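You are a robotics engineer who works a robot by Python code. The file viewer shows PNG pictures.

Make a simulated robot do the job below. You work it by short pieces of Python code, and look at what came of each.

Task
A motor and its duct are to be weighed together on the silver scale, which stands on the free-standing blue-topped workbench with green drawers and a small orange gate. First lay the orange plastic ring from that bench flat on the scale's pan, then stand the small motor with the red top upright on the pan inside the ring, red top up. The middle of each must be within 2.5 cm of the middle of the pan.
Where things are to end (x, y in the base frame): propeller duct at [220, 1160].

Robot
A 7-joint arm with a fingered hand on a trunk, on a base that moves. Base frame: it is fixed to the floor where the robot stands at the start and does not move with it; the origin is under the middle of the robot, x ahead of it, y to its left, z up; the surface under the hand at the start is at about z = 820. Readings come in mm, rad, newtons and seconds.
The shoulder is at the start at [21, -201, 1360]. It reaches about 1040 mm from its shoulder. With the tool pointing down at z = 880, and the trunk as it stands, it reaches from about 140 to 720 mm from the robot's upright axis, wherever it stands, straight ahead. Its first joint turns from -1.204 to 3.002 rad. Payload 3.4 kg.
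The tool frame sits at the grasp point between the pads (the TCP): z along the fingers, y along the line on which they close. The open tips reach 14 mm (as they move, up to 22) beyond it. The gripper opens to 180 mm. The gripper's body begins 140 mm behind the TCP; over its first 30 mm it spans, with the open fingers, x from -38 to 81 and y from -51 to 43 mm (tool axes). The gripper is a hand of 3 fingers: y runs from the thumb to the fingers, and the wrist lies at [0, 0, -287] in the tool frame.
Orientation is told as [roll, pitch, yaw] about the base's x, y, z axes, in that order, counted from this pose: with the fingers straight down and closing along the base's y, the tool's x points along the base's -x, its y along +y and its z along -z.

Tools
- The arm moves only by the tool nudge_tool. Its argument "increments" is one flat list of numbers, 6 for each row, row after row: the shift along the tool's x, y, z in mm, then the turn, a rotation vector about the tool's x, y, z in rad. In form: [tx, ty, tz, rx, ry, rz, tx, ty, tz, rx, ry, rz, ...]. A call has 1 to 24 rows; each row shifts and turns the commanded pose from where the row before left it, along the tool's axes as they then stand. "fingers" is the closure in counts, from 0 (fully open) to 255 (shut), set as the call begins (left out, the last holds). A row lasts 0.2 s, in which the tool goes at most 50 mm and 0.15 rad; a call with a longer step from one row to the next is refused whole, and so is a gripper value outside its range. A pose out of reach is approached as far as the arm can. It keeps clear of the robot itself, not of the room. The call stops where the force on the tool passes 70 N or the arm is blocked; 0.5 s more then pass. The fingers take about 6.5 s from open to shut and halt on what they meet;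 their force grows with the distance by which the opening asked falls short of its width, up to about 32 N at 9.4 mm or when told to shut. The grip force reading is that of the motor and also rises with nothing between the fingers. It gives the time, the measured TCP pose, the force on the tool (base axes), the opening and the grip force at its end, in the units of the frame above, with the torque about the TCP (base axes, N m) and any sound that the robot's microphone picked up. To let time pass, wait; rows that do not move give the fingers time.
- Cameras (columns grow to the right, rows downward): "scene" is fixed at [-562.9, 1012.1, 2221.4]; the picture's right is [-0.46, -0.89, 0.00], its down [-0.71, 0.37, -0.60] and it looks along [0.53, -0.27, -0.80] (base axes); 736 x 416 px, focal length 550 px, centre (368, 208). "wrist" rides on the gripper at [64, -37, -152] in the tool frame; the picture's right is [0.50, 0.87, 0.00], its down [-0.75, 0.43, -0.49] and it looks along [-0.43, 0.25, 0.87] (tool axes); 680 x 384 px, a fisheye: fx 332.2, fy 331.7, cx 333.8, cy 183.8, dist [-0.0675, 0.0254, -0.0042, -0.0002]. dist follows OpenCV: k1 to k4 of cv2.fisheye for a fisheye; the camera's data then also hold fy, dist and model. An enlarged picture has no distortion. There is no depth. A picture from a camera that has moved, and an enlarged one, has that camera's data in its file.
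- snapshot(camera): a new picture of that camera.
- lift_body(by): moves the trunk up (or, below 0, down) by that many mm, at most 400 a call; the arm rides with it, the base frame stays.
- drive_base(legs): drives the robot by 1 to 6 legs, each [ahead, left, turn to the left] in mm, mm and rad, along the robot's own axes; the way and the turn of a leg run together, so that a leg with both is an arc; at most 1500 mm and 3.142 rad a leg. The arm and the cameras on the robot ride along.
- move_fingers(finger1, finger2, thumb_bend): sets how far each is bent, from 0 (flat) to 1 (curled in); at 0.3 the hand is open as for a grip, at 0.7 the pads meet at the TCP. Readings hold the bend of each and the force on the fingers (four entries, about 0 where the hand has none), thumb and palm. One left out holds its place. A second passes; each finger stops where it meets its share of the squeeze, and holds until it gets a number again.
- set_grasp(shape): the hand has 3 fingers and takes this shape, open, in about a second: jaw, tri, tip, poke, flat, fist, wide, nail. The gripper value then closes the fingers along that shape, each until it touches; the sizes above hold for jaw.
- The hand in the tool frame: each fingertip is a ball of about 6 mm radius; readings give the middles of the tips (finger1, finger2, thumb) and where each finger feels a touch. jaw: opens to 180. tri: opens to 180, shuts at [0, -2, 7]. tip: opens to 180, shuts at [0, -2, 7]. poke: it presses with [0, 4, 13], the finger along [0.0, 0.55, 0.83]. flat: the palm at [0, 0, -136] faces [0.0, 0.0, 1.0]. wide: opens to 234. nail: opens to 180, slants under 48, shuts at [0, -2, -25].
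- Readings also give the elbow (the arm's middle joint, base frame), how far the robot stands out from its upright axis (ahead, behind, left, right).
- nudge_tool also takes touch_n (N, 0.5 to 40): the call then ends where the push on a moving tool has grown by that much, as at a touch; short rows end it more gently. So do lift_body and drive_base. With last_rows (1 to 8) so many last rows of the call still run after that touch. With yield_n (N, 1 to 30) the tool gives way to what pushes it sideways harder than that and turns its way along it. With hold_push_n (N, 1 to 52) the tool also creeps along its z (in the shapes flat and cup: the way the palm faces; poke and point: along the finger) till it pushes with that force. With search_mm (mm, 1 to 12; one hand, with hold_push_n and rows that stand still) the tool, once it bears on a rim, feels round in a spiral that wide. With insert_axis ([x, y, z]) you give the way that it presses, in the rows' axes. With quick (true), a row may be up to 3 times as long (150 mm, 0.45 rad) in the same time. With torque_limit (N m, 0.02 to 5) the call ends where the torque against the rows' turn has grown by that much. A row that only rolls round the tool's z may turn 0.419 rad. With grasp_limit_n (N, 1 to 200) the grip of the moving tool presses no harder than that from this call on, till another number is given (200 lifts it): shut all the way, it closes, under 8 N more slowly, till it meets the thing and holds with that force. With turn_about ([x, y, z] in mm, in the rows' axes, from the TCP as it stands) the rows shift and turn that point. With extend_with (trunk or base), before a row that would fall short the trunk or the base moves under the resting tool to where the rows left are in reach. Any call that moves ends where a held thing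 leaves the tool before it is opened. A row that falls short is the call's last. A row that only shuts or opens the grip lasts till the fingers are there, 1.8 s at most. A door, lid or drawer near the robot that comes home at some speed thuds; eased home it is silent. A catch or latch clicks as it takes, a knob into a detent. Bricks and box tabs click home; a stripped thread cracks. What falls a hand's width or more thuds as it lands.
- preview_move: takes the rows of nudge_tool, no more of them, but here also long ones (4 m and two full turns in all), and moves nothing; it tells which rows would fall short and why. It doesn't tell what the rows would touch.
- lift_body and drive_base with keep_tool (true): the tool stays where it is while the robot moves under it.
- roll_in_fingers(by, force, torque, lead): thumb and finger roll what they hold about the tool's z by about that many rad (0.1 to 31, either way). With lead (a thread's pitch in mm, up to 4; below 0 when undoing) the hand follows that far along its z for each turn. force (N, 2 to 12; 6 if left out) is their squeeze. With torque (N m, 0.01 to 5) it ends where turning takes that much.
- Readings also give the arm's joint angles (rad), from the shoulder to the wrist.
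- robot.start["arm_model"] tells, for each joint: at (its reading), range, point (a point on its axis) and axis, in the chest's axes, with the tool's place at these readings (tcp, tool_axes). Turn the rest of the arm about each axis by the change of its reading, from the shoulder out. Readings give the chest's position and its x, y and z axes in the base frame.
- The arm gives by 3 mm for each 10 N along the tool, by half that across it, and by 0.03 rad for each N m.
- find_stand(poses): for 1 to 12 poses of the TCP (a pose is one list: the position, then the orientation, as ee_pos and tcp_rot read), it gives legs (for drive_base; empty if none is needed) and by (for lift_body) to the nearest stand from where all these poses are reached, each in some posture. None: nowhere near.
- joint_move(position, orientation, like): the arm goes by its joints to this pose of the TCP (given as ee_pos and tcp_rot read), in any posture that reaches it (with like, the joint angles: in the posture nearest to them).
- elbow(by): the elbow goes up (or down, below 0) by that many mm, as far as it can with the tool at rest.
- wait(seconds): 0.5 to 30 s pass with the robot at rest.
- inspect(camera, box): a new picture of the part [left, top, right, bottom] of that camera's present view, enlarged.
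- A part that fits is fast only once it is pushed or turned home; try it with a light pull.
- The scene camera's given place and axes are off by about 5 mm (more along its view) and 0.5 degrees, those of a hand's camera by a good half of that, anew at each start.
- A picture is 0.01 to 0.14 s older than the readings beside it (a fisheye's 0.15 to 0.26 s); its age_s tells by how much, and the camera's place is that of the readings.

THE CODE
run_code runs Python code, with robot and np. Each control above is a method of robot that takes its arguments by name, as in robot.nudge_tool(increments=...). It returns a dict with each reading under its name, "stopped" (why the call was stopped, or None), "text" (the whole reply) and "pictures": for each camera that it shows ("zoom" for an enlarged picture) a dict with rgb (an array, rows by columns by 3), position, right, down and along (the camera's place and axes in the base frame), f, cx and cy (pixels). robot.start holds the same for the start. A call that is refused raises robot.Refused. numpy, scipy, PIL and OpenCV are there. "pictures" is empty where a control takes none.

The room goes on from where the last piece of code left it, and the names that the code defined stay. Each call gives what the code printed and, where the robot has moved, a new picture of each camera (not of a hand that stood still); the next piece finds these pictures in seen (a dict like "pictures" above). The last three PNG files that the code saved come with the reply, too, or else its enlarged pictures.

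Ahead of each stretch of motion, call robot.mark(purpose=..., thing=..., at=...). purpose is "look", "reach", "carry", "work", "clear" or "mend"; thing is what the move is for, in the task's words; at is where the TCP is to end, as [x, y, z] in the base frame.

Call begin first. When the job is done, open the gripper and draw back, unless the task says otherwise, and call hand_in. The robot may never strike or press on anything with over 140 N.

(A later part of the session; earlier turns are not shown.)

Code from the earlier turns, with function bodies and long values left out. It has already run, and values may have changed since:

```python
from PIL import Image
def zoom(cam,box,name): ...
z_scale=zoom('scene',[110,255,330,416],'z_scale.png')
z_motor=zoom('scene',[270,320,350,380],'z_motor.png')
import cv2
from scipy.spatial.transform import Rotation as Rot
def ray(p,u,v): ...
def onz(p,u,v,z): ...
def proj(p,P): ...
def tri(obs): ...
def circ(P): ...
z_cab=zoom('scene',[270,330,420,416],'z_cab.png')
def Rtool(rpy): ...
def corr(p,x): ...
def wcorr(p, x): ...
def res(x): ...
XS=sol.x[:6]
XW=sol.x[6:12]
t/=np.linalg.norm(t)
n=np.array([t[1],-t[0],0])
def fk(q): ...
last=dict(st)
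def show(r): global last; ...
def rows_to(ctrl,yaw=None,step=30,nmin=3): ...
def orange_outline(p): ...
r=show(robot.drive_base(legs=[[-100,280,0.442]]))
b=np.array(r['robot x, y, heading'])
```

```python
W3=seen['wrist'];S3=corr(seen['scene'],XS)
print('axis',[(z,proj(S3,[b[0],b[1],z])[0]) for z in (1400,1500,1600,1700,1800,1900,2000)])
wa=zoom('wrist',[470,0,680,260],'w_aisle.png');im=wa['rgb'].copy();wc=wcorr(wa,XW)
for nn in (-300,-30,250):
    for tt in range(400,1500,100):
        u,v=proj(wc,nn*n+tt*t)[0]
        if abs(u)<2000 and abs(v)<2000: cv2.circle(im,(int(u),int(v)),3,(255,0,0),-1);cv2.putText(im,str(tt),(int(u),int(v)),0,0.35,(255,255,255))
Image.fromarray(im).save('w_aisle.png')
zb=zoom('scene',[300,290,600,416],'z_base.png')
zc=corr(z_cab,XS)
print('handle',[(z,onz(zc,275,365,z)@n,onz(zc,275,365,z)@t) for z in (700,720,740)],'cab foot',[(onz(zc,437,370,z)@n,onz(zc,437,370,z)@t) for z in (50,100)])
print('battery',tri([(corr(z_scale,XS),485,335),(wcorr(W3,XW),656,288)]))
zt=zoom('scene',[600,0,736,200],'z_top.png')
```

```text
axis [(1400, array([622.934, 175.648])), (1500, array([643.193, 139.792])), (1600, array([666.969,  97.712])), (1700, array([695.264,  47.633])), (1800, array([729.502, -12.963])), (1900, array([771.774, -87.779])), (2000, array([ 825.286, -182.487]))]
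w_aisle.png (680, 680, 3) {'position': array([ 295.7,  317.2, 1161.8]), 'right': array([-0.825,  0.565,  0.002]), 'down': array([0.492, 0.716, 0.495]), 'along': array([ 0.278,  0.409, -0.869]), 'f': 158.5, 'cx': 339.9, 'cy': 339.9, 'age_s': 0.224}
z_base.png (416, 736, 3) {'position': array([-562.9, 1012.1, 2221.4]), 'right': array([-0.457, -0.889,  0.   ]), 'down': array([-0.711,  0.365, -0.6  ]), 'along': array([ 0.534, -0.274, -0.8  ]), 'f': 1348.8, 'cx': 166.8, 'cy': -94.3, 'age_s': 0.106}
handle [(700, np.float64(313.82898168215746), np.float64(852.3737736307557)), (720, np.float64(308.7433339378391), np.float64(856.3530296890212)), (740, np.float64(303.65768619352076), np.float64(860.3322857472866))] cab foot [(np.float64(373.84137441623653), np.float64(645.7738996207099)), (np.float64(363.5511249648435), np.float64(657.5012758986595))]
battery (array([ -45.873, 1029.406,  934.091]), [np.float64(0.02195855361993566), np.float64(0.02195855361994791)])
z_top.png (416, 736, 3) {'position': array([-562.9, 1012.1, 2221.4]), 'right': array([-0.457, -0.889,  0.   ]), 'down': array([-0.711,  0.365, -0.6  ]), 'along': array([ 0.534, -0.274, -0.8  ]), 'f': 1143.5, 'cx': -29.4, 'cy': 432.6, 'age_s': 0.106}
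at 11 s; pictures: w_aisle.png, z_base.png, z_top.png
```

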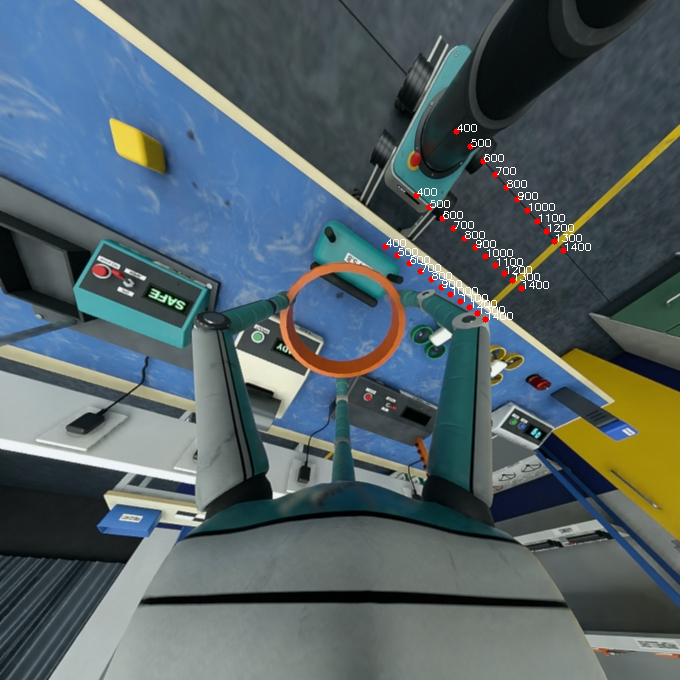

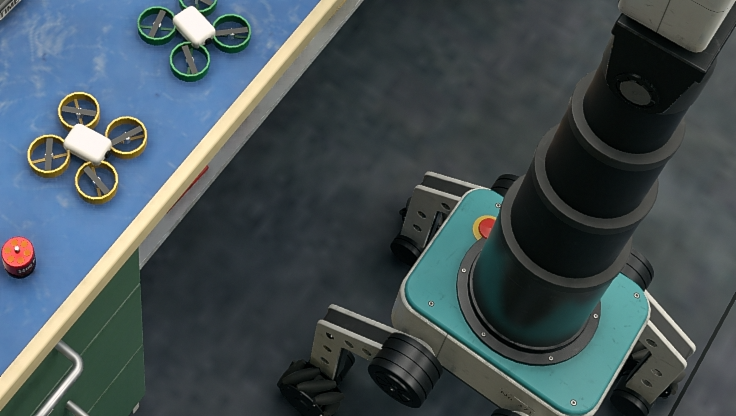

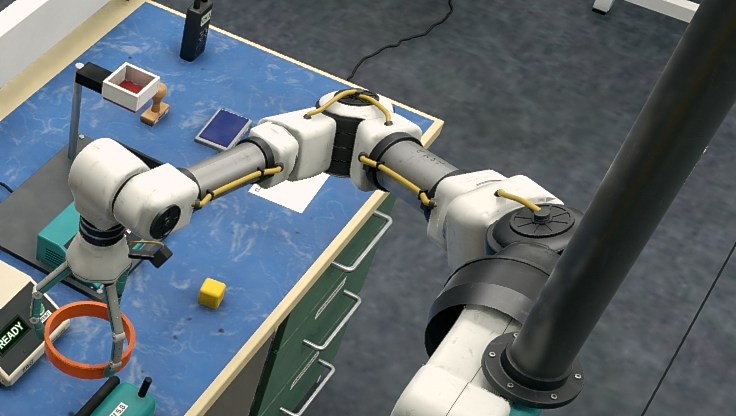

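```python
pan=np.array([224,1160,0.]);print(pan@n,pan@t)
def body2base(v):
    b=last['robot x, y, heading'];c,s=np.cos(b[2]),np.sin(b[2]);return np.array([b[0]+c*v[0]-s*v[1],b[1]+s*v[0]+c*v[1],v[2]])
for rn,rt in [(-20,1000),(-30,1000),(-45,1000),(-30,1040),(-45,1040)]:
    v=[pan@n-rn,pan@t-rt]
    rows=rows_to([body2base(v+[1010]),body2base(v+[885])])
    print(rn,rt,robot.preview_move(increments=rows)['text'])
```

```text
698.3932294147945 952.9023544453934
-20 1000 every row is in reach
fingertips at the last pose, as now bent (base frame): [[449.0, 525.0, 879.0], [549.0, 573.0, 879.0], [539.0, 464.0, 879.0]]
-30 1000 every row is in reach
fingertips at the last pose, as now bent (base frame): [[458.0, 529.0, 879.0], [558.0, 577.0, 879.0], [548.0, 468.0, 879.0]]
-45 1000 would fall short: row 14, 15 (row 14: the arm is stretched; short by 7.0 mm and 0.0 rad; the last pose is in reach with the trunk moved by -50.0 mm; with extend_with the robot looks for a place from which the rows are in reach)
fingertips at the last pose, as now bent (base frame): [[471.0, 535.0, 879.0], [571.0, 583.0, 879.0], [561.0, 474.0, 879.0]]
-30 1040 every row is in reach
fingertips at the last pose, as now bent (base frame): [[475.0, 493.0, 879.0], [575.0, 541.0, 879.0], [565.0, 432.0, 879.0]]
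-45 1040 every row is in reach
fingertips at the last pose, as now bent (base frame): [[488.0, 499.0, 879.0], [589.0, 547.0, 879.0], [579.0, 438.0, 879.0]]
at 11 s; pictures: scene, wrist
```

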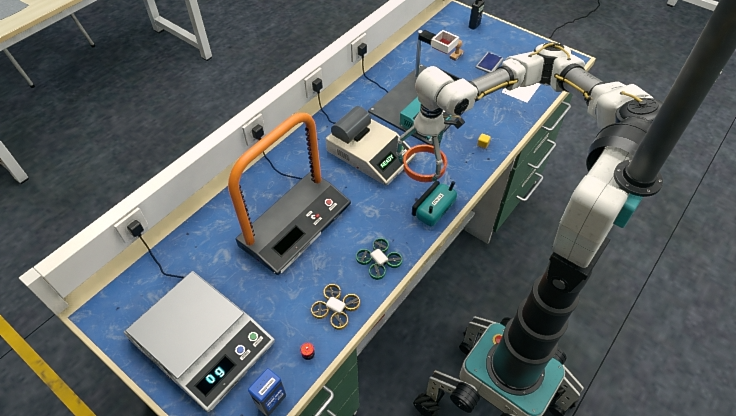

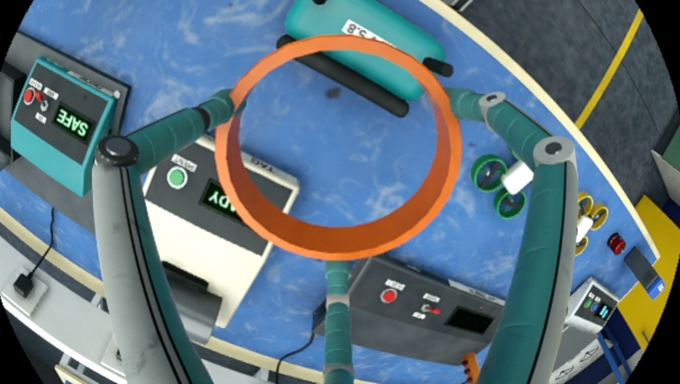

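```python
goal=-22*n+1040*t;b=np.array(last['robot x, y, heading']);d=goal[:2]-b[:2];c,s=np.cos(b[2]),np.sin(b[2])
leg=[float(c*d[0]+s*d[1]),float(-s*d[0]+c*d[1]),0.0];print(leg)
robot.mark(purpose='carry',thing='orange plastic ring',at=[float(last['ee_pos'][0]+d[0]),float(last['ee_pos'][1]+d[1]),1010])
r=show(robot.drive_base(legs=[leg]))
b=np.array(r['robot x, y, heading']);print(b[:2]@n[:2],b[:2]@t[:2],r['stands out'])
```

```text
[14.195612356359788, 744.3644802134834, 0.0]
{'stopped': None, 'time_s': 15.7, 'ee_pos': [23.1, 1063.6, 1009.3], 'tcp_rot': [0.005, -0.002, 0.455], 'wrist_force': [-0.2, -0.7, -0.5], 'grip_width': 112.3, 'grip_force': 10.5, 'finger forces': [8.7, 8.5, 0.0, 0.0, 11.0, 0.0], 'fingertips': [[56.1, 32.4, 6.9], [-55.6, 31.8, 6.9], [0.4, -62.0, 7.5]], 'joint angles': [1.211, 0.686, -1.318, 2.072, 1.33, -1.714, -0.239], 'robot x, y, heading': [-475.7, 938.5, 0.455]}
  > touch: [[53.1, 28.6, 6.0], [-52.3, 28.9, 7.0], [0.0, -57.9, 7.1]]
-28.838204056772735 1051.77996652664 [583.0, 281.0, 266.0, 500.0]
at 16 s; pictures: scene, wrist
```

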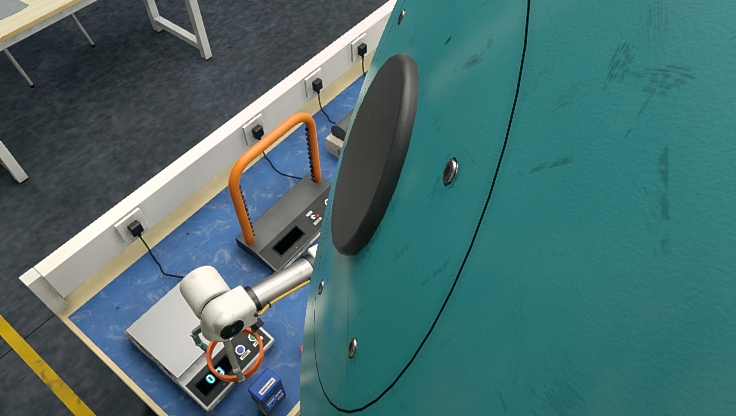

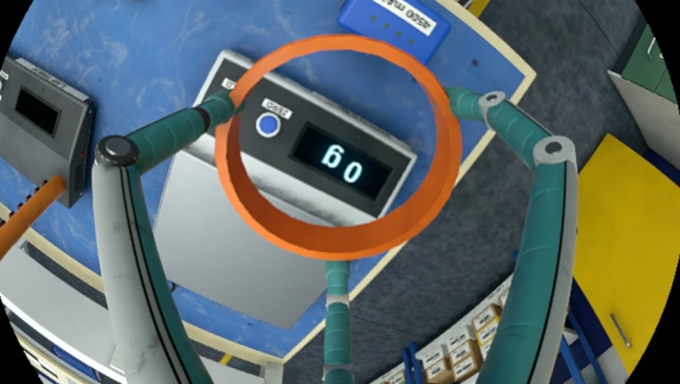

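```python
W4=seen['wrist']
wp=zoom('wrist',[135,100,415,345],'w_pan.png')
```

```text
w_pan.png (680, 680, 3) {'position': array([ -19.9, 1003.5, 1160.2]), 'right': array([-0.828,  0.561,  0.004]), 'down': array([0.489, 0.719, 0.494]), 'along': array([ 0.274,  0.411, -0.869]), 'f': 633.4, 'cx': 503.8, 'cy': 232.2, 'age_s': 0.23}
at 16 s; pictures: w_pan.png
```

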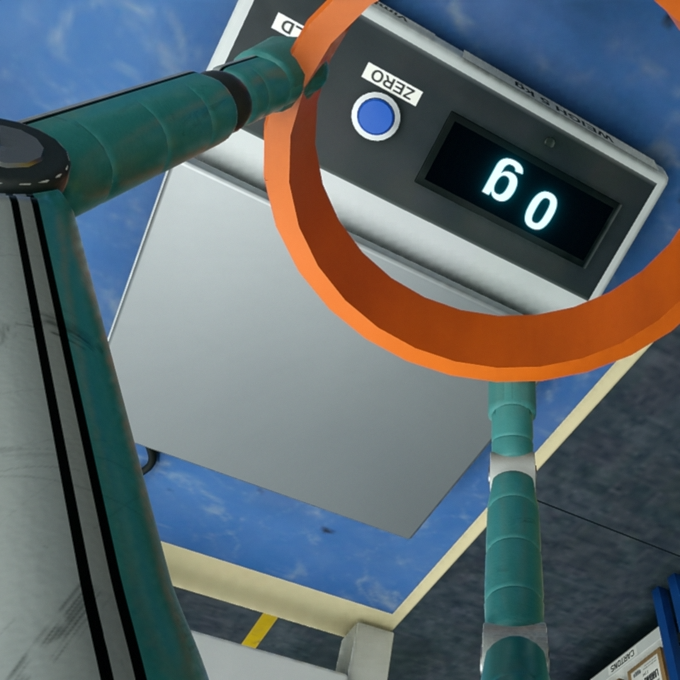

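```python
wpc=wcorr(wp,XW)
for z in (865,875,885):
    A=onz(wpc,176,165,z);B=onz(wpc,410,539,z);print(z,A,B,(A+B)/2,np.linalg.norm(A-B))
rows=rows_to([[190,1146,1012],[222,1160,950]],0.455,step=35)
pv=robot.preview_move(increments=rows)['text'];print(pv)
if pv.startswith('every'):
    robot.mark(purpose='carry',thing='orange plastic ring',at=[222,1160,898])
    r=show(robot.nudge_tool(increments=rows))
```

```text
865 [ 195.235 1016.668  865.   ] [ 286.882 1321.778  865.   ] [ 241.058 1169.223  865.   ] 318.57738644103324
875 [ 188.135 1016.201  875.   ] [ 276.694 1311.032  875.   ] [ 232.414 1163.617  875.   ] 307.8442724485307
885 [ 181.035 1015.735  885.   ] [ 266.506 1300.287  885.   ] [ 223.77  1158.011  885.   ] 297.11115845602814
every row is in reach
fingertips at the last pose, as now bent (base frame): [[157.0, 1166.0, 944.0], [257.0, 1215.0, 944.0], [248.0, 1106.0, 944.0]]
{'stopped': None, 'time_s': 18.6, 'ee_pos': [220.6, 1162.1, 952.3], 'tcp_rot': [-0.001, -0.001, 0.456], 'wrist_force': [0.4, -0.2, -0.8], 'grip_width': 112.8, 'grip_force': 9.9, 'finger forces': [8.8, 8.7, 0.0, 0.0, 11.7, 0.1], 'fingertips': [[56.2, 31.2, 7.4], [-55.5, 30.8, 7.3], [-0.5, -64.2, 7.0]], 'joint angles': [1.297, 0.237, -1.358, 0.988, 1.262, -1.541, -0.846], 'robot x, y, heading': [-475.8, 938.8, 0.455]}
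  > touch: [[52.8, 29.4, 7.1], [-52.5, 28.8, 7.4], [-0.5, -58.6, 6.8]]
  > joints allow a turn about the tool's z of: [4.014, -2.094]
at 19 s; pictures: scene, wrist
```

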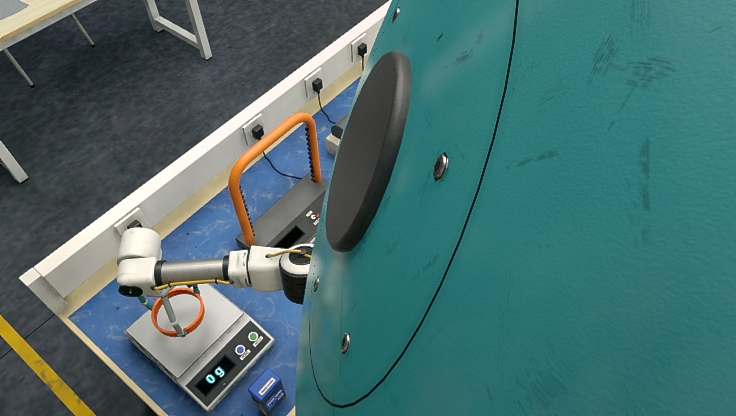

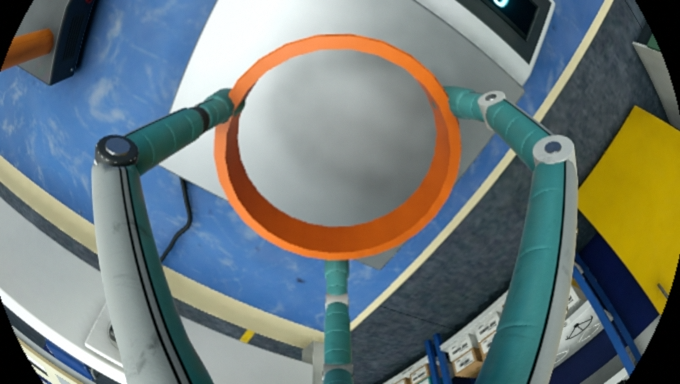

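```python
W5=seen['wrist']
wp2=zoom('wrist',[130,0,560,290],'w_pan2.png')
```

```text
w_pan2.png (680, 680, 3) {'position': array([ 178.9, 1103.5, 1102.8]), 'right': array([-0.829,  0.559, -0.002]), 'down': array([0.486, 0.723, 0.491]), 'along': array([ 0.276,  0.406, -0.871]), 'f': 363.6, 'cx': 312.7, 'cy': 413.0, 'age_s': 0.229}
at 19 s; pictures: w_pan2.png
```

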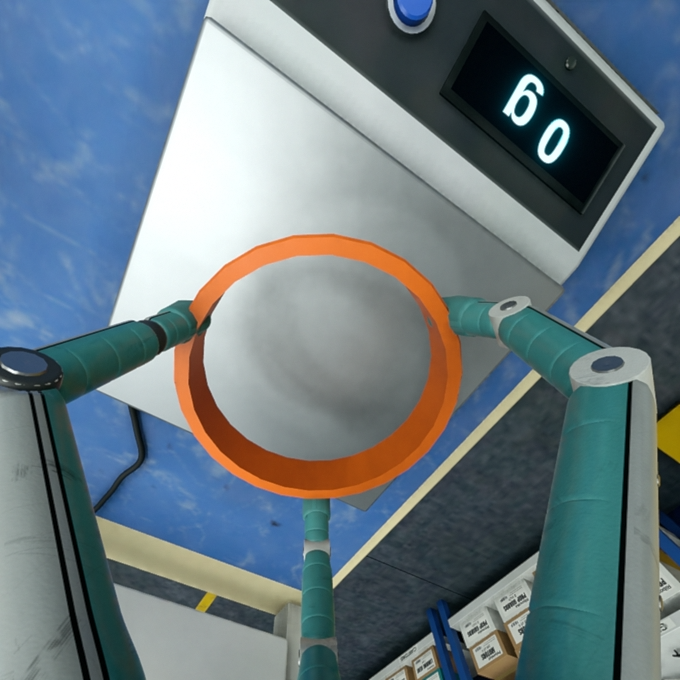

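```python
w2c=wcorr(wp2,XW)
A=tri([(wpc,176,165),(w2c,207,17)]);B=tri([(wpc,410,539),(w2c,366,511)]);print(A,B,(A[0]+B[0])/2)
for z in (876,880,884): print(z,(onz(w2c,207,17,z)+onz(w2c,366,511,z))/2,onz(w2c,565,289,z))
c=orange_outline(W5)[::8];print('ring in hand',circ([onz(wcorr(W5,XW),u+.5,v+.5,last['ee_pos'][2]+7) for u,v in c]))
print(last['chest position'],last['trunk travel left (down, up)'])
```

```text
(array([ 182.181, 1016.555,  882.504]), [np.float64(0.8799814022170727), np.float64(0.8799814022168729)]) (array([ 271.483, 1307.328,  880.973]), [np.float64(1.8951852085350331), np.float64(1.8951852085345695)]) [ 226.832 1161.942  881.739]
876 [ 227.643 1164.673  876.   ] [  82.577 1223.816  876.   ]
880 [ 226.867 1163.59   880.   ] [  84.341 1221.698  880.   ]
884 [ 226.09  1162.508  884.   ] [  86.104 1219.58   884.   ]
ring in hand (array([ 221.213, 1160.908]), np.float64(56.903936141746954), np.float64(7.688929716580557))
[-466.8, 936.9, 1359.6] [-465.0, 77.0]
at 19 s; pictures: none, as the robot has not moved
```

```python
robot.mark(purpose='carry',thing='orange plastic ring',at=[224,1161,901])
r=show(robot.nudge_tool(increments=rows_to([[224,1161,910]],0.455,step=18)))
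r=show(robot.nudge_tool(increments=[0,0,1.5,0,0,0]*10,touch_n=2.5))
```

```text
{'stopped': None, 'time_s': 20.6, 'ee_pos': [223.4, 1160.9, 909.9], 'tcp_rot': [-0.001, -0.001, 0.456], 'wrist_force': [-0.1, 0.5, -0.8], 'grip_width': 112.8, 'grip_force': 10.6, 'finger forces': [8.9, 8.7, 0.0, 0.0, 11.7, 0.0], 'fingertips': [[56.2, 31.2, 7.4], [-55.5, 30.8, 7.3], [-0.5, -64.2, 7.0]], 'joint angles': [1.264, 0.204, -1.403, 0.895, 1.264, -1.459, -0.888], 'robot x, y, heading': [-475.9, 938.8, 0.455]}
  > touch: [[52.9, 29.3, 6.8], [-53.0, 29.5, 7.3], [0.6, -59.3, 6.9]]
  > joints allow a turn about the tool's z of: [4.014, -2.094]
{'stopped': "stopped in row 7: the force on the tool changed by as much as was asked; the commanded pose now lies on the row's line, as far along as the tool got", 'time_s': 22.5, 'ee_pos': [224.9, 1160.3, 903.3], 'tcp_rot': [0.0, 0.0, 0.453], 'wrist_force': [1.1, 0.2, 0.1], 'grip_width': 112.8, 'grip_force': 9.8, 'finger forces': [8.6, 8.7, 0.0, 0.1, 11.7, 0.0], 'fingertips': [[55.3, 30.8, 7.2], [-55.5, 30.8, 7.3], [-0.5, -64.2, 7.0]], 'joint angles': [1.255, 0.202, -1.401, 0.887, 1.26, -1.452, -0.894], 'robot x, y, heading': [-475.9, 938.8, 0.455]}
  > touch: [[52.7, 28.5, 7.2], [-53.1, 28.8, 7.6], [-0.1, -59.3, 6.4]]
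  > joints allow a turn about the tool's z of: [4.014, -2.094]
  > stopped in row 7: the force on the tool changed by as much as was asked; the commanded pose now lies on the row's line, as far along as the tool got
at 23 s; pictures: scene, wrist
```

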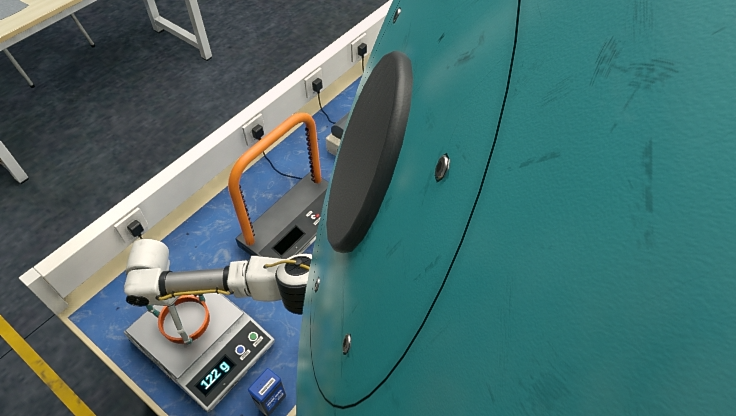

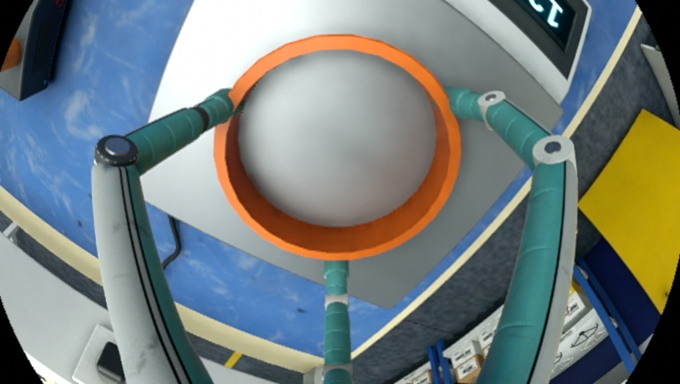

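```python
robot.mark(purpose='clear',thing='orange plastic ring',at=[222,1158,960])
r=show(robot.nudge_tool(increments=[0]*6,fingers=50))
print('motor',tri([(corr(z_motor,XS),352,218),(wcorr(W3,XW),617,243)]))
for name,(u,v,z) in dict(duct1=(626,140,838),duct2=(677,168,838),batt1=(492,293,934),batt2=(526,320,934),motor=(593,242,853),scalecorner=(509,222,850)).items():
    P=onz(corr(z_scale,XS),u,v,z);print(name,P,P@n,P@t)
zm=corr(z_motor,XS);print('motor dia',np.linalg.norm(onz(zm,303,201,853)-onz(zm,396,201,853)))
```

```text
{'stopped': None, 'time_s': 23.9, 'ee_pos': [223.8, 1159.8, 902.3], 'tcp_rot': [-0.003, 0.0, 0.457], 'wrist_force': [0.2, 0.3, -0.3], 'grip_width': 142.5, 'grip_force': 0.1, 'finger forces': [0.0, 0.1, 0.0, 0.0, 0.0, 0.0], 'fingertips': [[68.3, 39.4, 6.6], [-68.0, 38.2, 7.0], [0.4, -79.5, 7.4]], 'joint angles': [1.255, 0.202, -1.403, 0.888, 1.258, -1.452, -0.894], 'robot x, y, heading': [-475.8, 938.8, 0.455]}
  > mean force: [0.04, -0.06, 0.1]
  > joints allow a turn about the tool's z of: [4.014, -2.094]
motor (array([ 25.608, 899.418, 836.468]), [np.float64(0.84633584279024), np.float64(0.8463358427902649)])
duct1 [123.955 822.118 838.   ] 463.5080132760574 690.220149735525
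duct2 [ 69.743 786.959 838.   ] 399.46912996518677 681.6100742353768
batt1 [ -11.449 1009.872  934.   ] 421.3639429478962 917.8365937669408
batt2 [-49.605 990.831 934.   ] 378.73109070283783 916.9353262777897
motor [ 27.173 899.667 853.   ] 409.1677080892781 801.6991878895726
scalecorner [ 86.991 967.945 850.   ] 492.4321890570799 837.8519307807126
motor dia 35.091955408197244
at 24 s; pictures: scene, wrist
```

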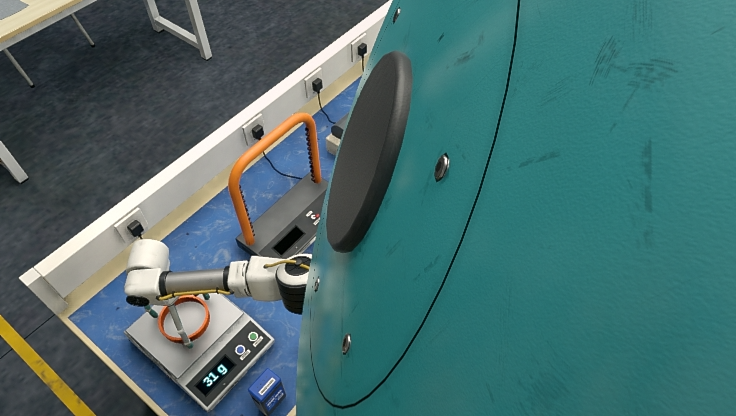

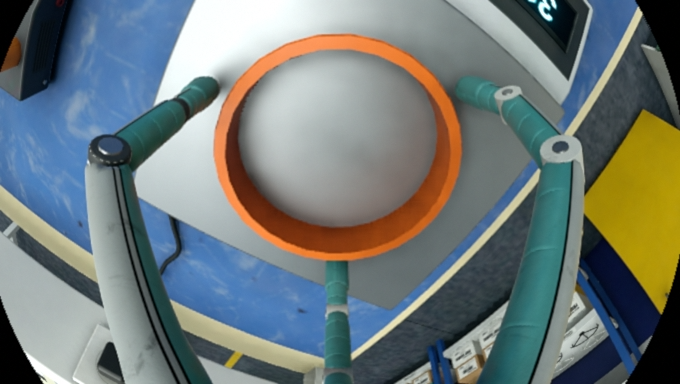

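```python
W6=seen['wrist']
r=show(robot.nudge_tool(increments=rows_to([[223,1159,945]],0.455,step=22)))
rows=rows_to([[210,1125,1000],[60,905,1000],[26,899,905]],0.455,step=38)
pv=robot.preview_move(increments=rows)['text'];print(pv)
if pv.startswith('every') and r['stopped'] is None:
    robot.mark(purpose='reach',thing='small motor with the red top',at=[26,899,845])
    r=show(robot.nudge_tool(increments=rows,fingers=163))
```

```text
{'stopped': None, 'time_s': 25.1, 'ee_pos': [223.2, 1160.2, 945.6], 'tcp_rot': [-0.002, -0.002, 0.453], 'wrist_force': [0.8, -0.2, 0.6], 'grip_width': 142.5, 'grip_force': 0.0, 'finger forces': [0.1, 0.0, 0.0, 0.0, 0.0, 0.0], 'fingertips': [[68.3, 39.4, 6.6], [-68.0, 38.2, 7.0], [0.4, -79.5, 7.4]], 'joint angles': [1.295, 0.241, -1.37, 0.981, 1.267, -1.527, -0.852], 'robot x, y, heading': [-475.8, 938.8, 0.455]}
  > joints allow a turn about the tool's z of: [4.014, -2.094]
every row is in reach
fingertips at the last pose, as now bent (base frame): [[-53.0, 904.0, 899.0], [70.0, 964.0, 898.0], [60.0, 828.0, 898.0]]
{'stopped': None, 'time_s': 29.1, 'ee_pos': [26.0, 898.3, 904.4], 'tcp_rot': [0.005, 0.003, 0.454], 'wrist_force': [0.3, -0.4, 0.2], 'grip_width': 64.3, 'grip_force': 0.0, 'finger forces': [0.0, 0.0, 0.0, 0.1, 0.0, 0.1], 'fingertips': [[32.4, 19.5, 6.7], [-32.4, 20.1, 7.3], [0.2, -38.3, 6.7]], 'joint angles': [0.96, 1.086, -1.37, 2.217, 1.138, -1.463, -0.445], 'robot x, y, heading': [-475.9, 938.8, 0.455]}
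  > joints allow a turn about the tool's z of: [3.491, -2.618]
at 29 s; pictures: scene, wrist
```

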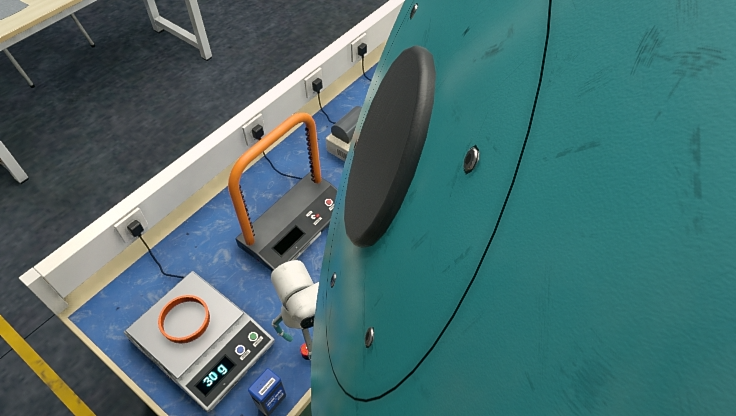

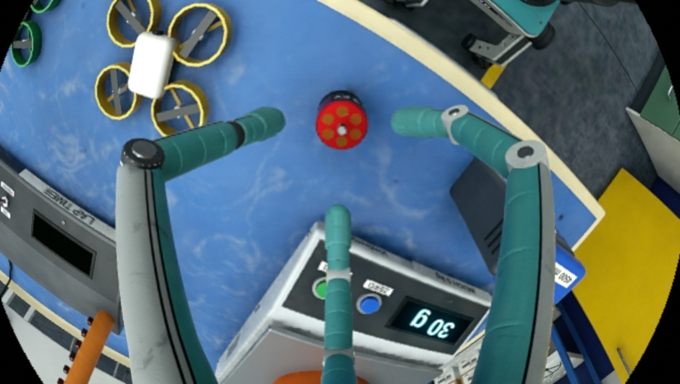

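```python
W7=seen['wrist']
wm=zoom('wrist',[302,80,382,160],'w_motor.png');wmc=wcorr(wm,XW)
I=wm['rgb'].astype(int);m=((I[...,0]>120)&(I[...,0]-I[...,2]>70)).astype(np.uint8)
cs,_=cv2.findContours(m,cv2.RETR_EXTERNAL,cv2.CHAIN_APPROX_NONE);c=max(cs,key=cv2.contourArea)[::15,0]
for z in (845,850,855,860): print(z,circ([onz(wmc,u,v,z) for u,v in c]),onz(zm,349,201,z))
zs=zoom('scene',[120,265,280,375],'z_scale2.png')
```

```text
w_motor.png (680, 680, 3) {'position': array([ -15. ,  836.7, 1056.5]), 'right': array([-0.83 ,  0.558,  0.006]), 'down': array([0.489, 0.721, 0.491]), 'along': array([ 0.27 ,  0.411, -0.871]), 'f': 2536.7, 'cx': 273.6, 'cy': 848.2, 'age_s': 0.245}
845 (array([ 26.8  , 902.333]), np.float64(17.19352611118412), np.float64(0.33416145998114843)) [ 29.524 898.937 845.   ]
850 (array([ 25.922, 900.778]), np.float64(16.790113667262887), np.float64(0.32632101524837465)) [ 27.384 899.352 850.   ]
855 (array([ 25.045, 899.222]), np.float64(16.386701223354947), np.float64(0.3184805705156911)) [ 25.243 899.766 855.   ]
860 (array([ 24.167, 897.667]), np.float64(15.983288779443098), np.float64(0.310640125782941)) [ 23.102 900.18  860.   ]
z_scale2.png (416, 736, 3) {'position': array([-562.9, 1012.1, 2221.4]), 'right': array([-0.457, -0.889,  0.   ]), 'down': array([-0.711,  0.365, -0.6  ]), 'along': array([ 0.534, -0.274, -0.8  ]), 'f': 2079.1, 'cx': 1003.3, 'cy': -215.6, 'age_s': 0.094}
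at 29 s; pictures: w_motor.png, z_scale2.png
```

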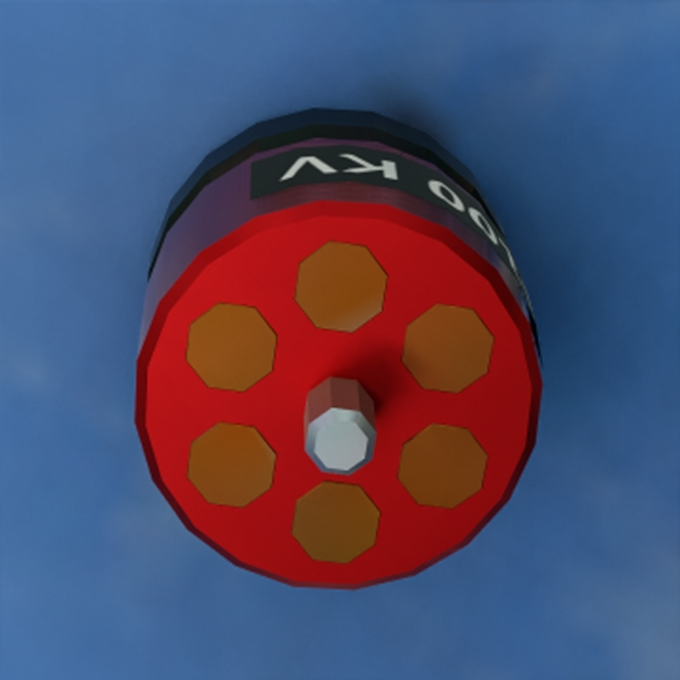

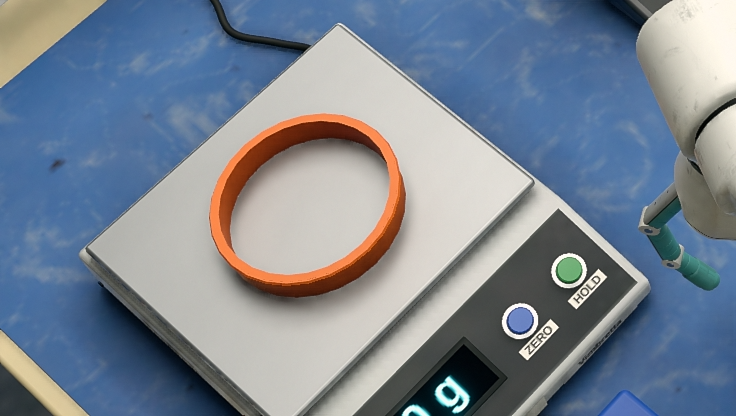

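```python
robot.mark(purpose='reach',thing='small motor with the red top',at=[26,900,845])
r=show(robot.nudge_tool(increments=rows_to([[26,900.3,845]],0.455,step=18)))
if r['stopped'] is None and abs(r['wrist_force'][2])<3 and np.linalg.norm(np.array(r['ee_pos'])-[26,900.3,845])<5:
    r=show(robot.nudge_tool(increments=[0]*6,fingers=255,grasp_limit_n=10))
```

```text
{'stopped': None, 'time_s': 30.8, 'ee_pos': [24.2, 900.2, 845.7], 'tcp_rot': [0.001, -0.001, 0.453], 'wrist_force': [0.4, -0.4, -0.1], 'grip_width': 64.3, 'grip_force': 0.1, 'finger forces': [0.0, 0.0, 0.0, 0.0, 0.0, 0.1], 'fingertips': [[32.4, 19.5, 6.7], [-32.4, 20.1, 7.3], [0.2, -38.3, 6.7]], 'joint angles': [0.874, 1.035, -1.417, 2.126, 1.025, -1.381, -0.452], 'robot x, y, heading': [-475.8, 938.8, 0.455]}
  > joints allow a turn about the tool's z of: [4.014, -2.618]
{'stopped': None, 'time_s': 32.6, 'ee_pos': [24.6, 900.0, 845.4], 'tcp_rot': [-0.001, -0.001, 0.453], 'wrist_force': [-0.2, -0.9, -0.5], 'grip_width': 31.5, 'grip_force': 7.0, 'finger forces': [7.2, 5.0, 0.0, 0.1, 7.0, 0.0], 'fingertips': [[20.4, 11.8, 7.5], [-16.3, 8.9, 7.3], [0.1, -22.0, 6.5]], 'joint angles': [0.874, 1.035, -1.417, 2.124, 1.025, -1.381, -0.454], 'robot x, y, heading': [-475.9, 938.8, 0.455]}
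  > mean force: [-0.32, -0.16, 0.1]
  > touch: [[16.7, 9.1, 7.3], [-11.7, 6.9, 6.5], [0.7, -18.0, 6.8]]
  > joints allow a turn about the tool's z of: [4.014, -2.618]
at 33 s; pictures: scene, wrist
```

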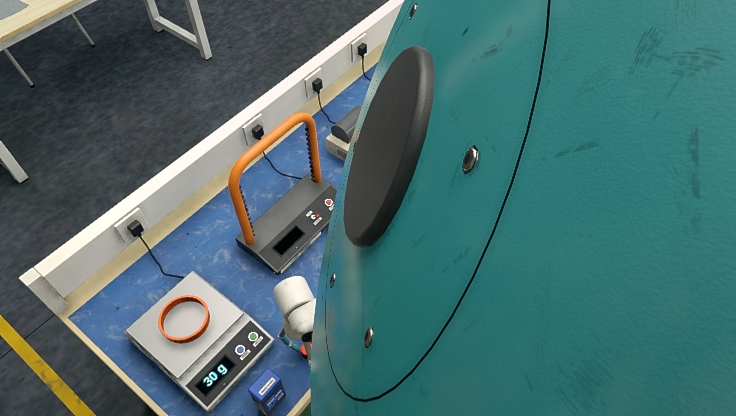

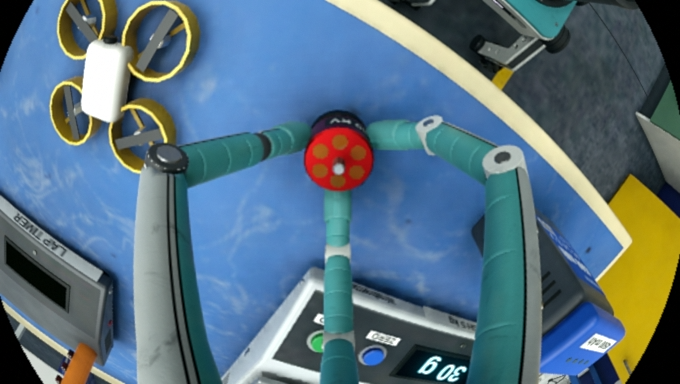

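```python
W8=seen['wrist']
off=Rtool([0,0,0.455])@np.array([2.3,-1.2,0]);tgt=np.array([224.5,1160.5,0])-off;print(tgt)
rows=rows_to([[25,900,1000],[tgt[0]-8,tgt[1]-10,1050],[tgt[0],tgt[1],925]],0.455,step=32)
p=np.array(last['ee_pos']);R=Rtool(last['tcp_rot']);ok=True
for q in np.reshape(rows,(-1,6)):
    p=p+R@q[:3];R=R@Rot.from_rotvec(q[3:]).as_matrix();d=np.linalg.norm(p[:2]-tgt[:2])
    if 30<d<100: print(round(d),round(p[2]-28-912));ok&=p[2]-28-912>20
pv=robot.preview_move(increments=rows)['text'];print(pv,ok)
if ok and pv.startswith('every'):
    robot.mark(purpose='carry',thing='small motor with the red top',at=[float(tgt[0]),float(tgt[1]),910])
    r=show(robot.nudge_tool(increments=rows))
```

```text
[ 226.039 1162.589    0.   ]
80 53
54 46
33 36
every row is in reach
fingertips at the last pose, as now bent (base frame): [[204.0, 1166.0, 918.0], [237.0, 1179.0, 918.0], [237.0, 1144.0, 918.0]] True
{'stopped': None, 'time_s': 37.9, 'ee_pos': [227.1, 1163.0, 925.4], 'tcp_rot': [-0.001, -0.001, 0.453], 'wrist_force': [0.1, -0.5, -0.4], 'grip_width': 30.9, 'grip_force': 10.2, 'finger forces': [10.3, 6.6, 0.0, 0.0, 10.5, 0.0], 'fingertips': [[19.8, 11.2, 7.5], [-15.0, 8.8, 7.2], [0.1, -22.0, 6.5]], 'joint angles': [1.276, 0.201, -1.368, 0.899, 1.251, -1.496, -0.892], 'robot x, y, heading': [-475.8, 938.8, 0.455]}
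  > touch: [[17.3, 9.2, 7.7], [-11.7, 7.4, 7.0], [0.9, -18.5, 7.1]]
  > joints allow a turn about the tool's z of: [4.014, -2.094]
at 38 s; pictures: scene, wrist
```

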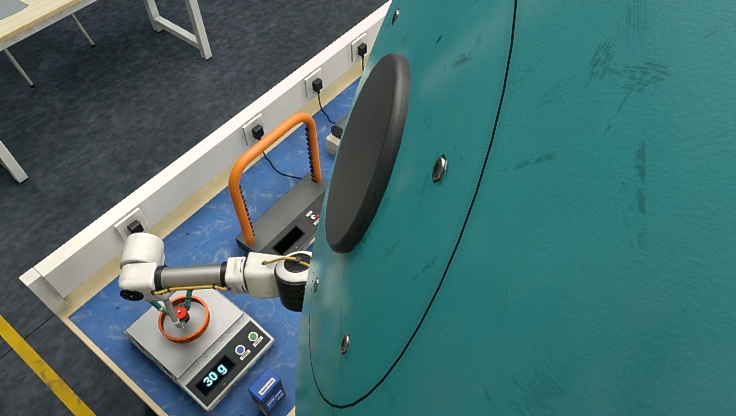

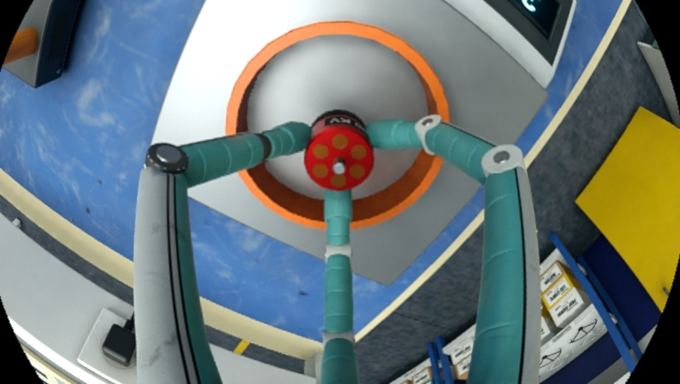

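```python
robot.mark(purpose='carry',thing='small motor with the red top',at=[226,1162.5,910])
rows=[]
for d in [4,4,3]+[1.5]*7: rows+=[0,0,d,0,0,0]
r=show(robot.nudge_tool(increments=rows,touch_n=2.5))
```

```text
{'stopped': "stopped in row 10: the force on the tool changed by as much as was asked; the commanded pose now lies on the row's line, as far along as the tool got", 'time_s': 40.4, 'ee_pos': [227.3, 1163.3, 908.5], 'tcp_rot': [-0.001, -0.001, 0.453], 'wrist_force': [-0.5, 0.9, 0.9], 'grip_width': 31.5, 'grip_force': 9.9, 'finger forces': [11.4, 6.1, 0.0, 0.0, 11.3, 0.0], 'fingertips': [[19.8, 11.2, 7.5], [-15.0, 8.8, 7.2], [0.1, -22.0, 6.5]], 'joint angles': [1.257, 0.187, -1.372, 0.864, 1.239, -1.471, -0.908], 'robot x, y, heading': [-475.9, 938.8, 0.455]}
  > touch: [[17.3, 8.5, 6.8], [-11.8, 6.9, 7.3], [0.5, -18.0, 7.6]]
  > joints allow a turn about the tool's z of: [4.189, -2.094]
  > stopped in row 10: the force on the tool changed by as much as was asked; the commanded pose now lies on the row's line, as far along as the tool got
at 40 s; pictures: scene, wrist
```

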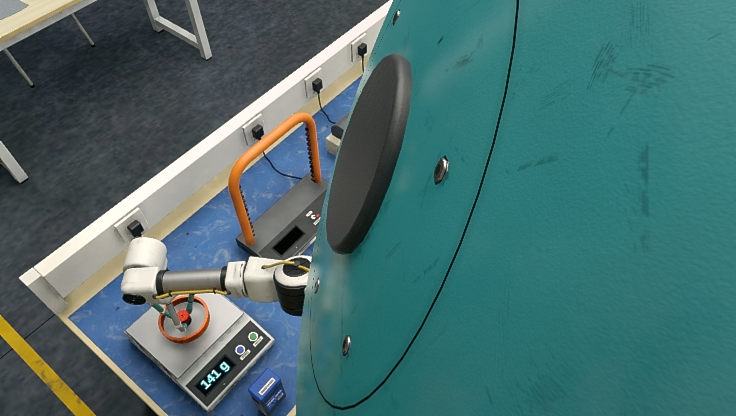

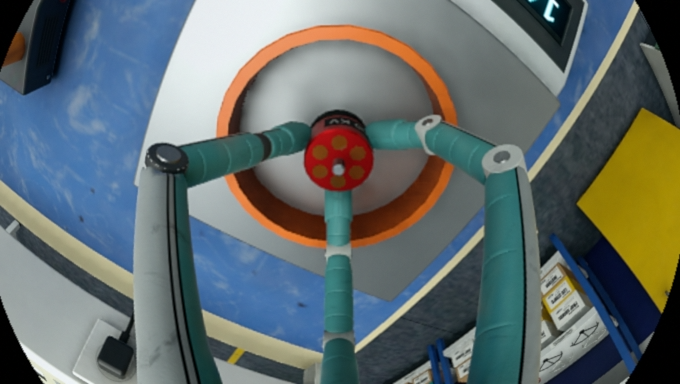

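```python
end=np.array([226,1162,1040.])-130*n
robot.mark(purpose='clear',thing='small motor with the red top',at=[float(x) for x in end])
r=show(robot.nudge_tool(increments=[0]*6,fingers=182))
if r['stopped'] is None and max(r['finger forces'])<0.6:
    r=show(robot.nudge_tool(increments=rows_to([[226.5,1162.5,955]],0.455,step=20)))
    if r['stopped'] is None:
        r=show(robot.nudge_tool(increments=rows_to([[226,1162,1025],end],0.455,step=22),fingers=0))
```

```text
{'stopped': None, 'time_s': 41.5, 'ee_pos': [227.3, 1163.3, 908.5], 'tcp_rot': [-0.001, -0.001, 0.453], 'wrist_force': [0.1, -0.1, -0.2], 'grip_width': 50.4, 'grip_force': 0.1, 'finger forces': [0.1, 0.0, 0.0, 0.0, 0.0, 0.1], 'fingertips': [[27.5, 15.6, 7.8], [-26.3, 15.9, 7.0], [0.5, -31.6, 6.6]], 'joint angles': [1.257, 0.187, -1.372, 0.866, 1.241, -1.471, -0.906], 'robot x, y, heading': [-475.9, 938.8, 0.455]}
  > mean force: [0.02, 0.46, 0.26]
  > joints allow a turn about the tool's z of: [4.189, -2.094]
{'stopped': None, 'time_s': 42.8, 'ee_pos': [226.8, 1162.0, 954.3], 'tcp_rot': [-0.001, -0.001, 0.453], 'wrist_force': [-0.1, 0.5, 0.9], 'grip_width': 50.7, 'grip_force': 0.1, 'finger forces': [0.1, 0.1, 0.1, 0.1, 0.0, 0.0], 'fingertips': [[27.5, 15.6, 7.8], [-26.3, 15.9, 7.0], [0.5, -31.6, 6.6]], 'joint angles': [1.299, 0.225, -1.337, 0.956, 1.25, -1.552, -0.867], 'robot x, y, heading': [-475.8, 938.8, 0.455]}
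  > joints allow a turn about the tool's z of: [4.014, -2.094]
{'stopped': None, 'time_s': 46.3, 'ee_pos': [106.6, 1107.5, 1041.7], 'tcp_rot': [0.001, 0.004, 0.46], 'wrist_force': [-0.6, -0.8, -0.4], 'grip_width': 178.7, 'grip_force': 0.1, 'finger forces': [0.0, 0.1, 0.1, 0.1, 0.0, 0.0], 'fingertips': [[82.3, 48.4, 6.3], [-83.0, 47.9, 6.6], [0.7, -97.4, 6.9]], 'joint angles': [1.281, 0.536, -1.253, 1.724, 1.342, -1.77, -0.452], 'robot x, y, heading': [-475.9, 938.8, 0.455]}
  > joints allow a turn about the tool's z of: [3.491, -2.443]
at 46 s; pictures: scene, wrist
```

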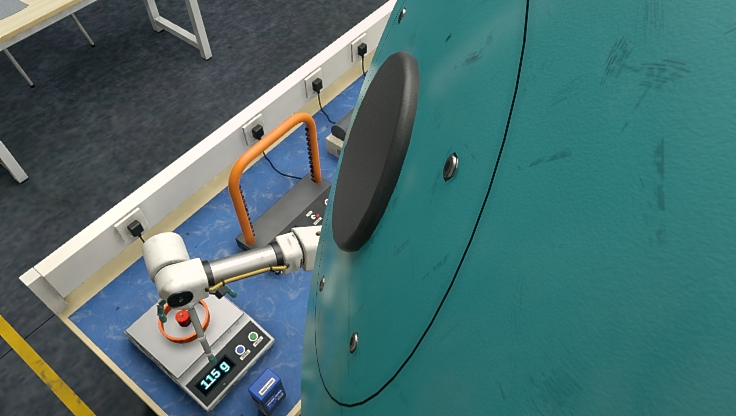

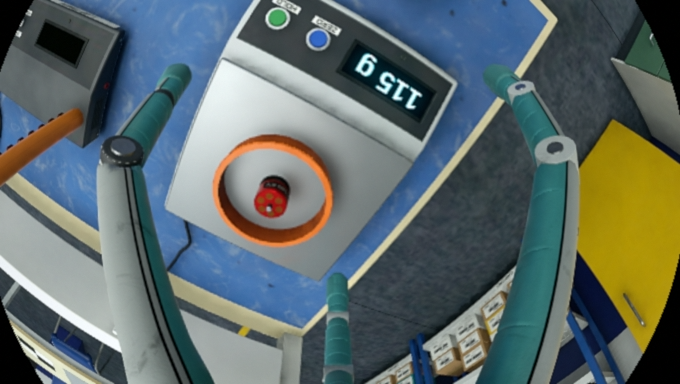

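```python
Wf=wcorr(seen['wrist'],XW)
pc=np.mean([onz(Wf,u,v,882) for u,v in [(222,58),(413,162),(319,282),(166,209)]],0)
wf=zoom('wrist',[190,110,360,270],'final.png');wfc=wcorr(wf,XW)
rc=circ([onz(wfc,u,v,908) for u,v in orange_outline(wf)[::15]])
mc=onz(Wf,271,203,915)
print('pan',pc,'ring',rc,np.linalg.norm(rc[0]-pc[:2]),'motor',mc,np.linalg.norm(mc[:2]-pc[:2]))
```

```text
final.png (680, 680, 3) {'position': array([  66.8, 1048. , 1193.1]), 'right': array([-0.832,  0.554,  0.002]), 'down': array([0.484, 0.725, 0.489]), 'along': array([ 0.27 ,  0.408, -0.872]), 'f': 1205.1, 'cx': 581.9, 'cy': 313.5, 'age_s': 0.25}
pan [ 226.311 1162.512  882.   ] ring (array([ 223.325, 1158.507]), np.float64(66.19373382725051), np.float64(1.8915707395928492)) 4.995840739064302 motor [ 224.814 1161.38   915.   ] 1.876566384169077
at 46 s; pictures: final.png
```

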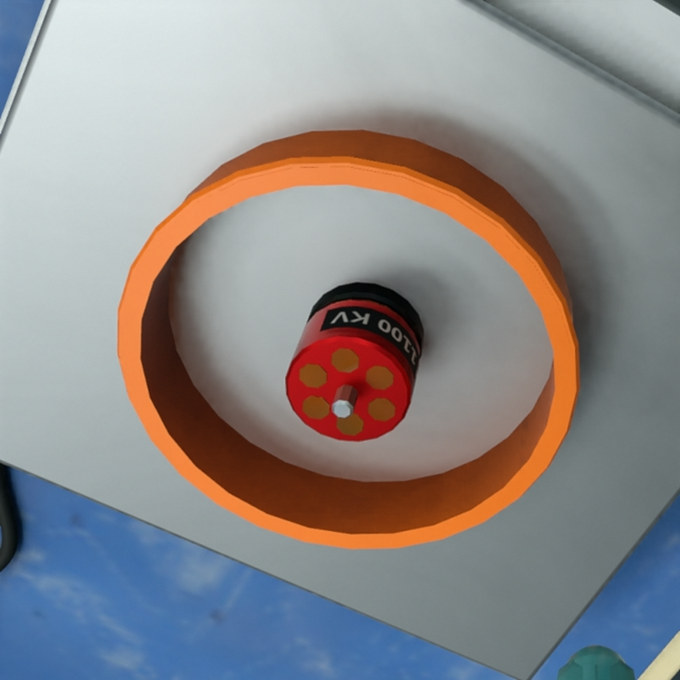

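Request:
hand_in()

```text
Handed in.
```

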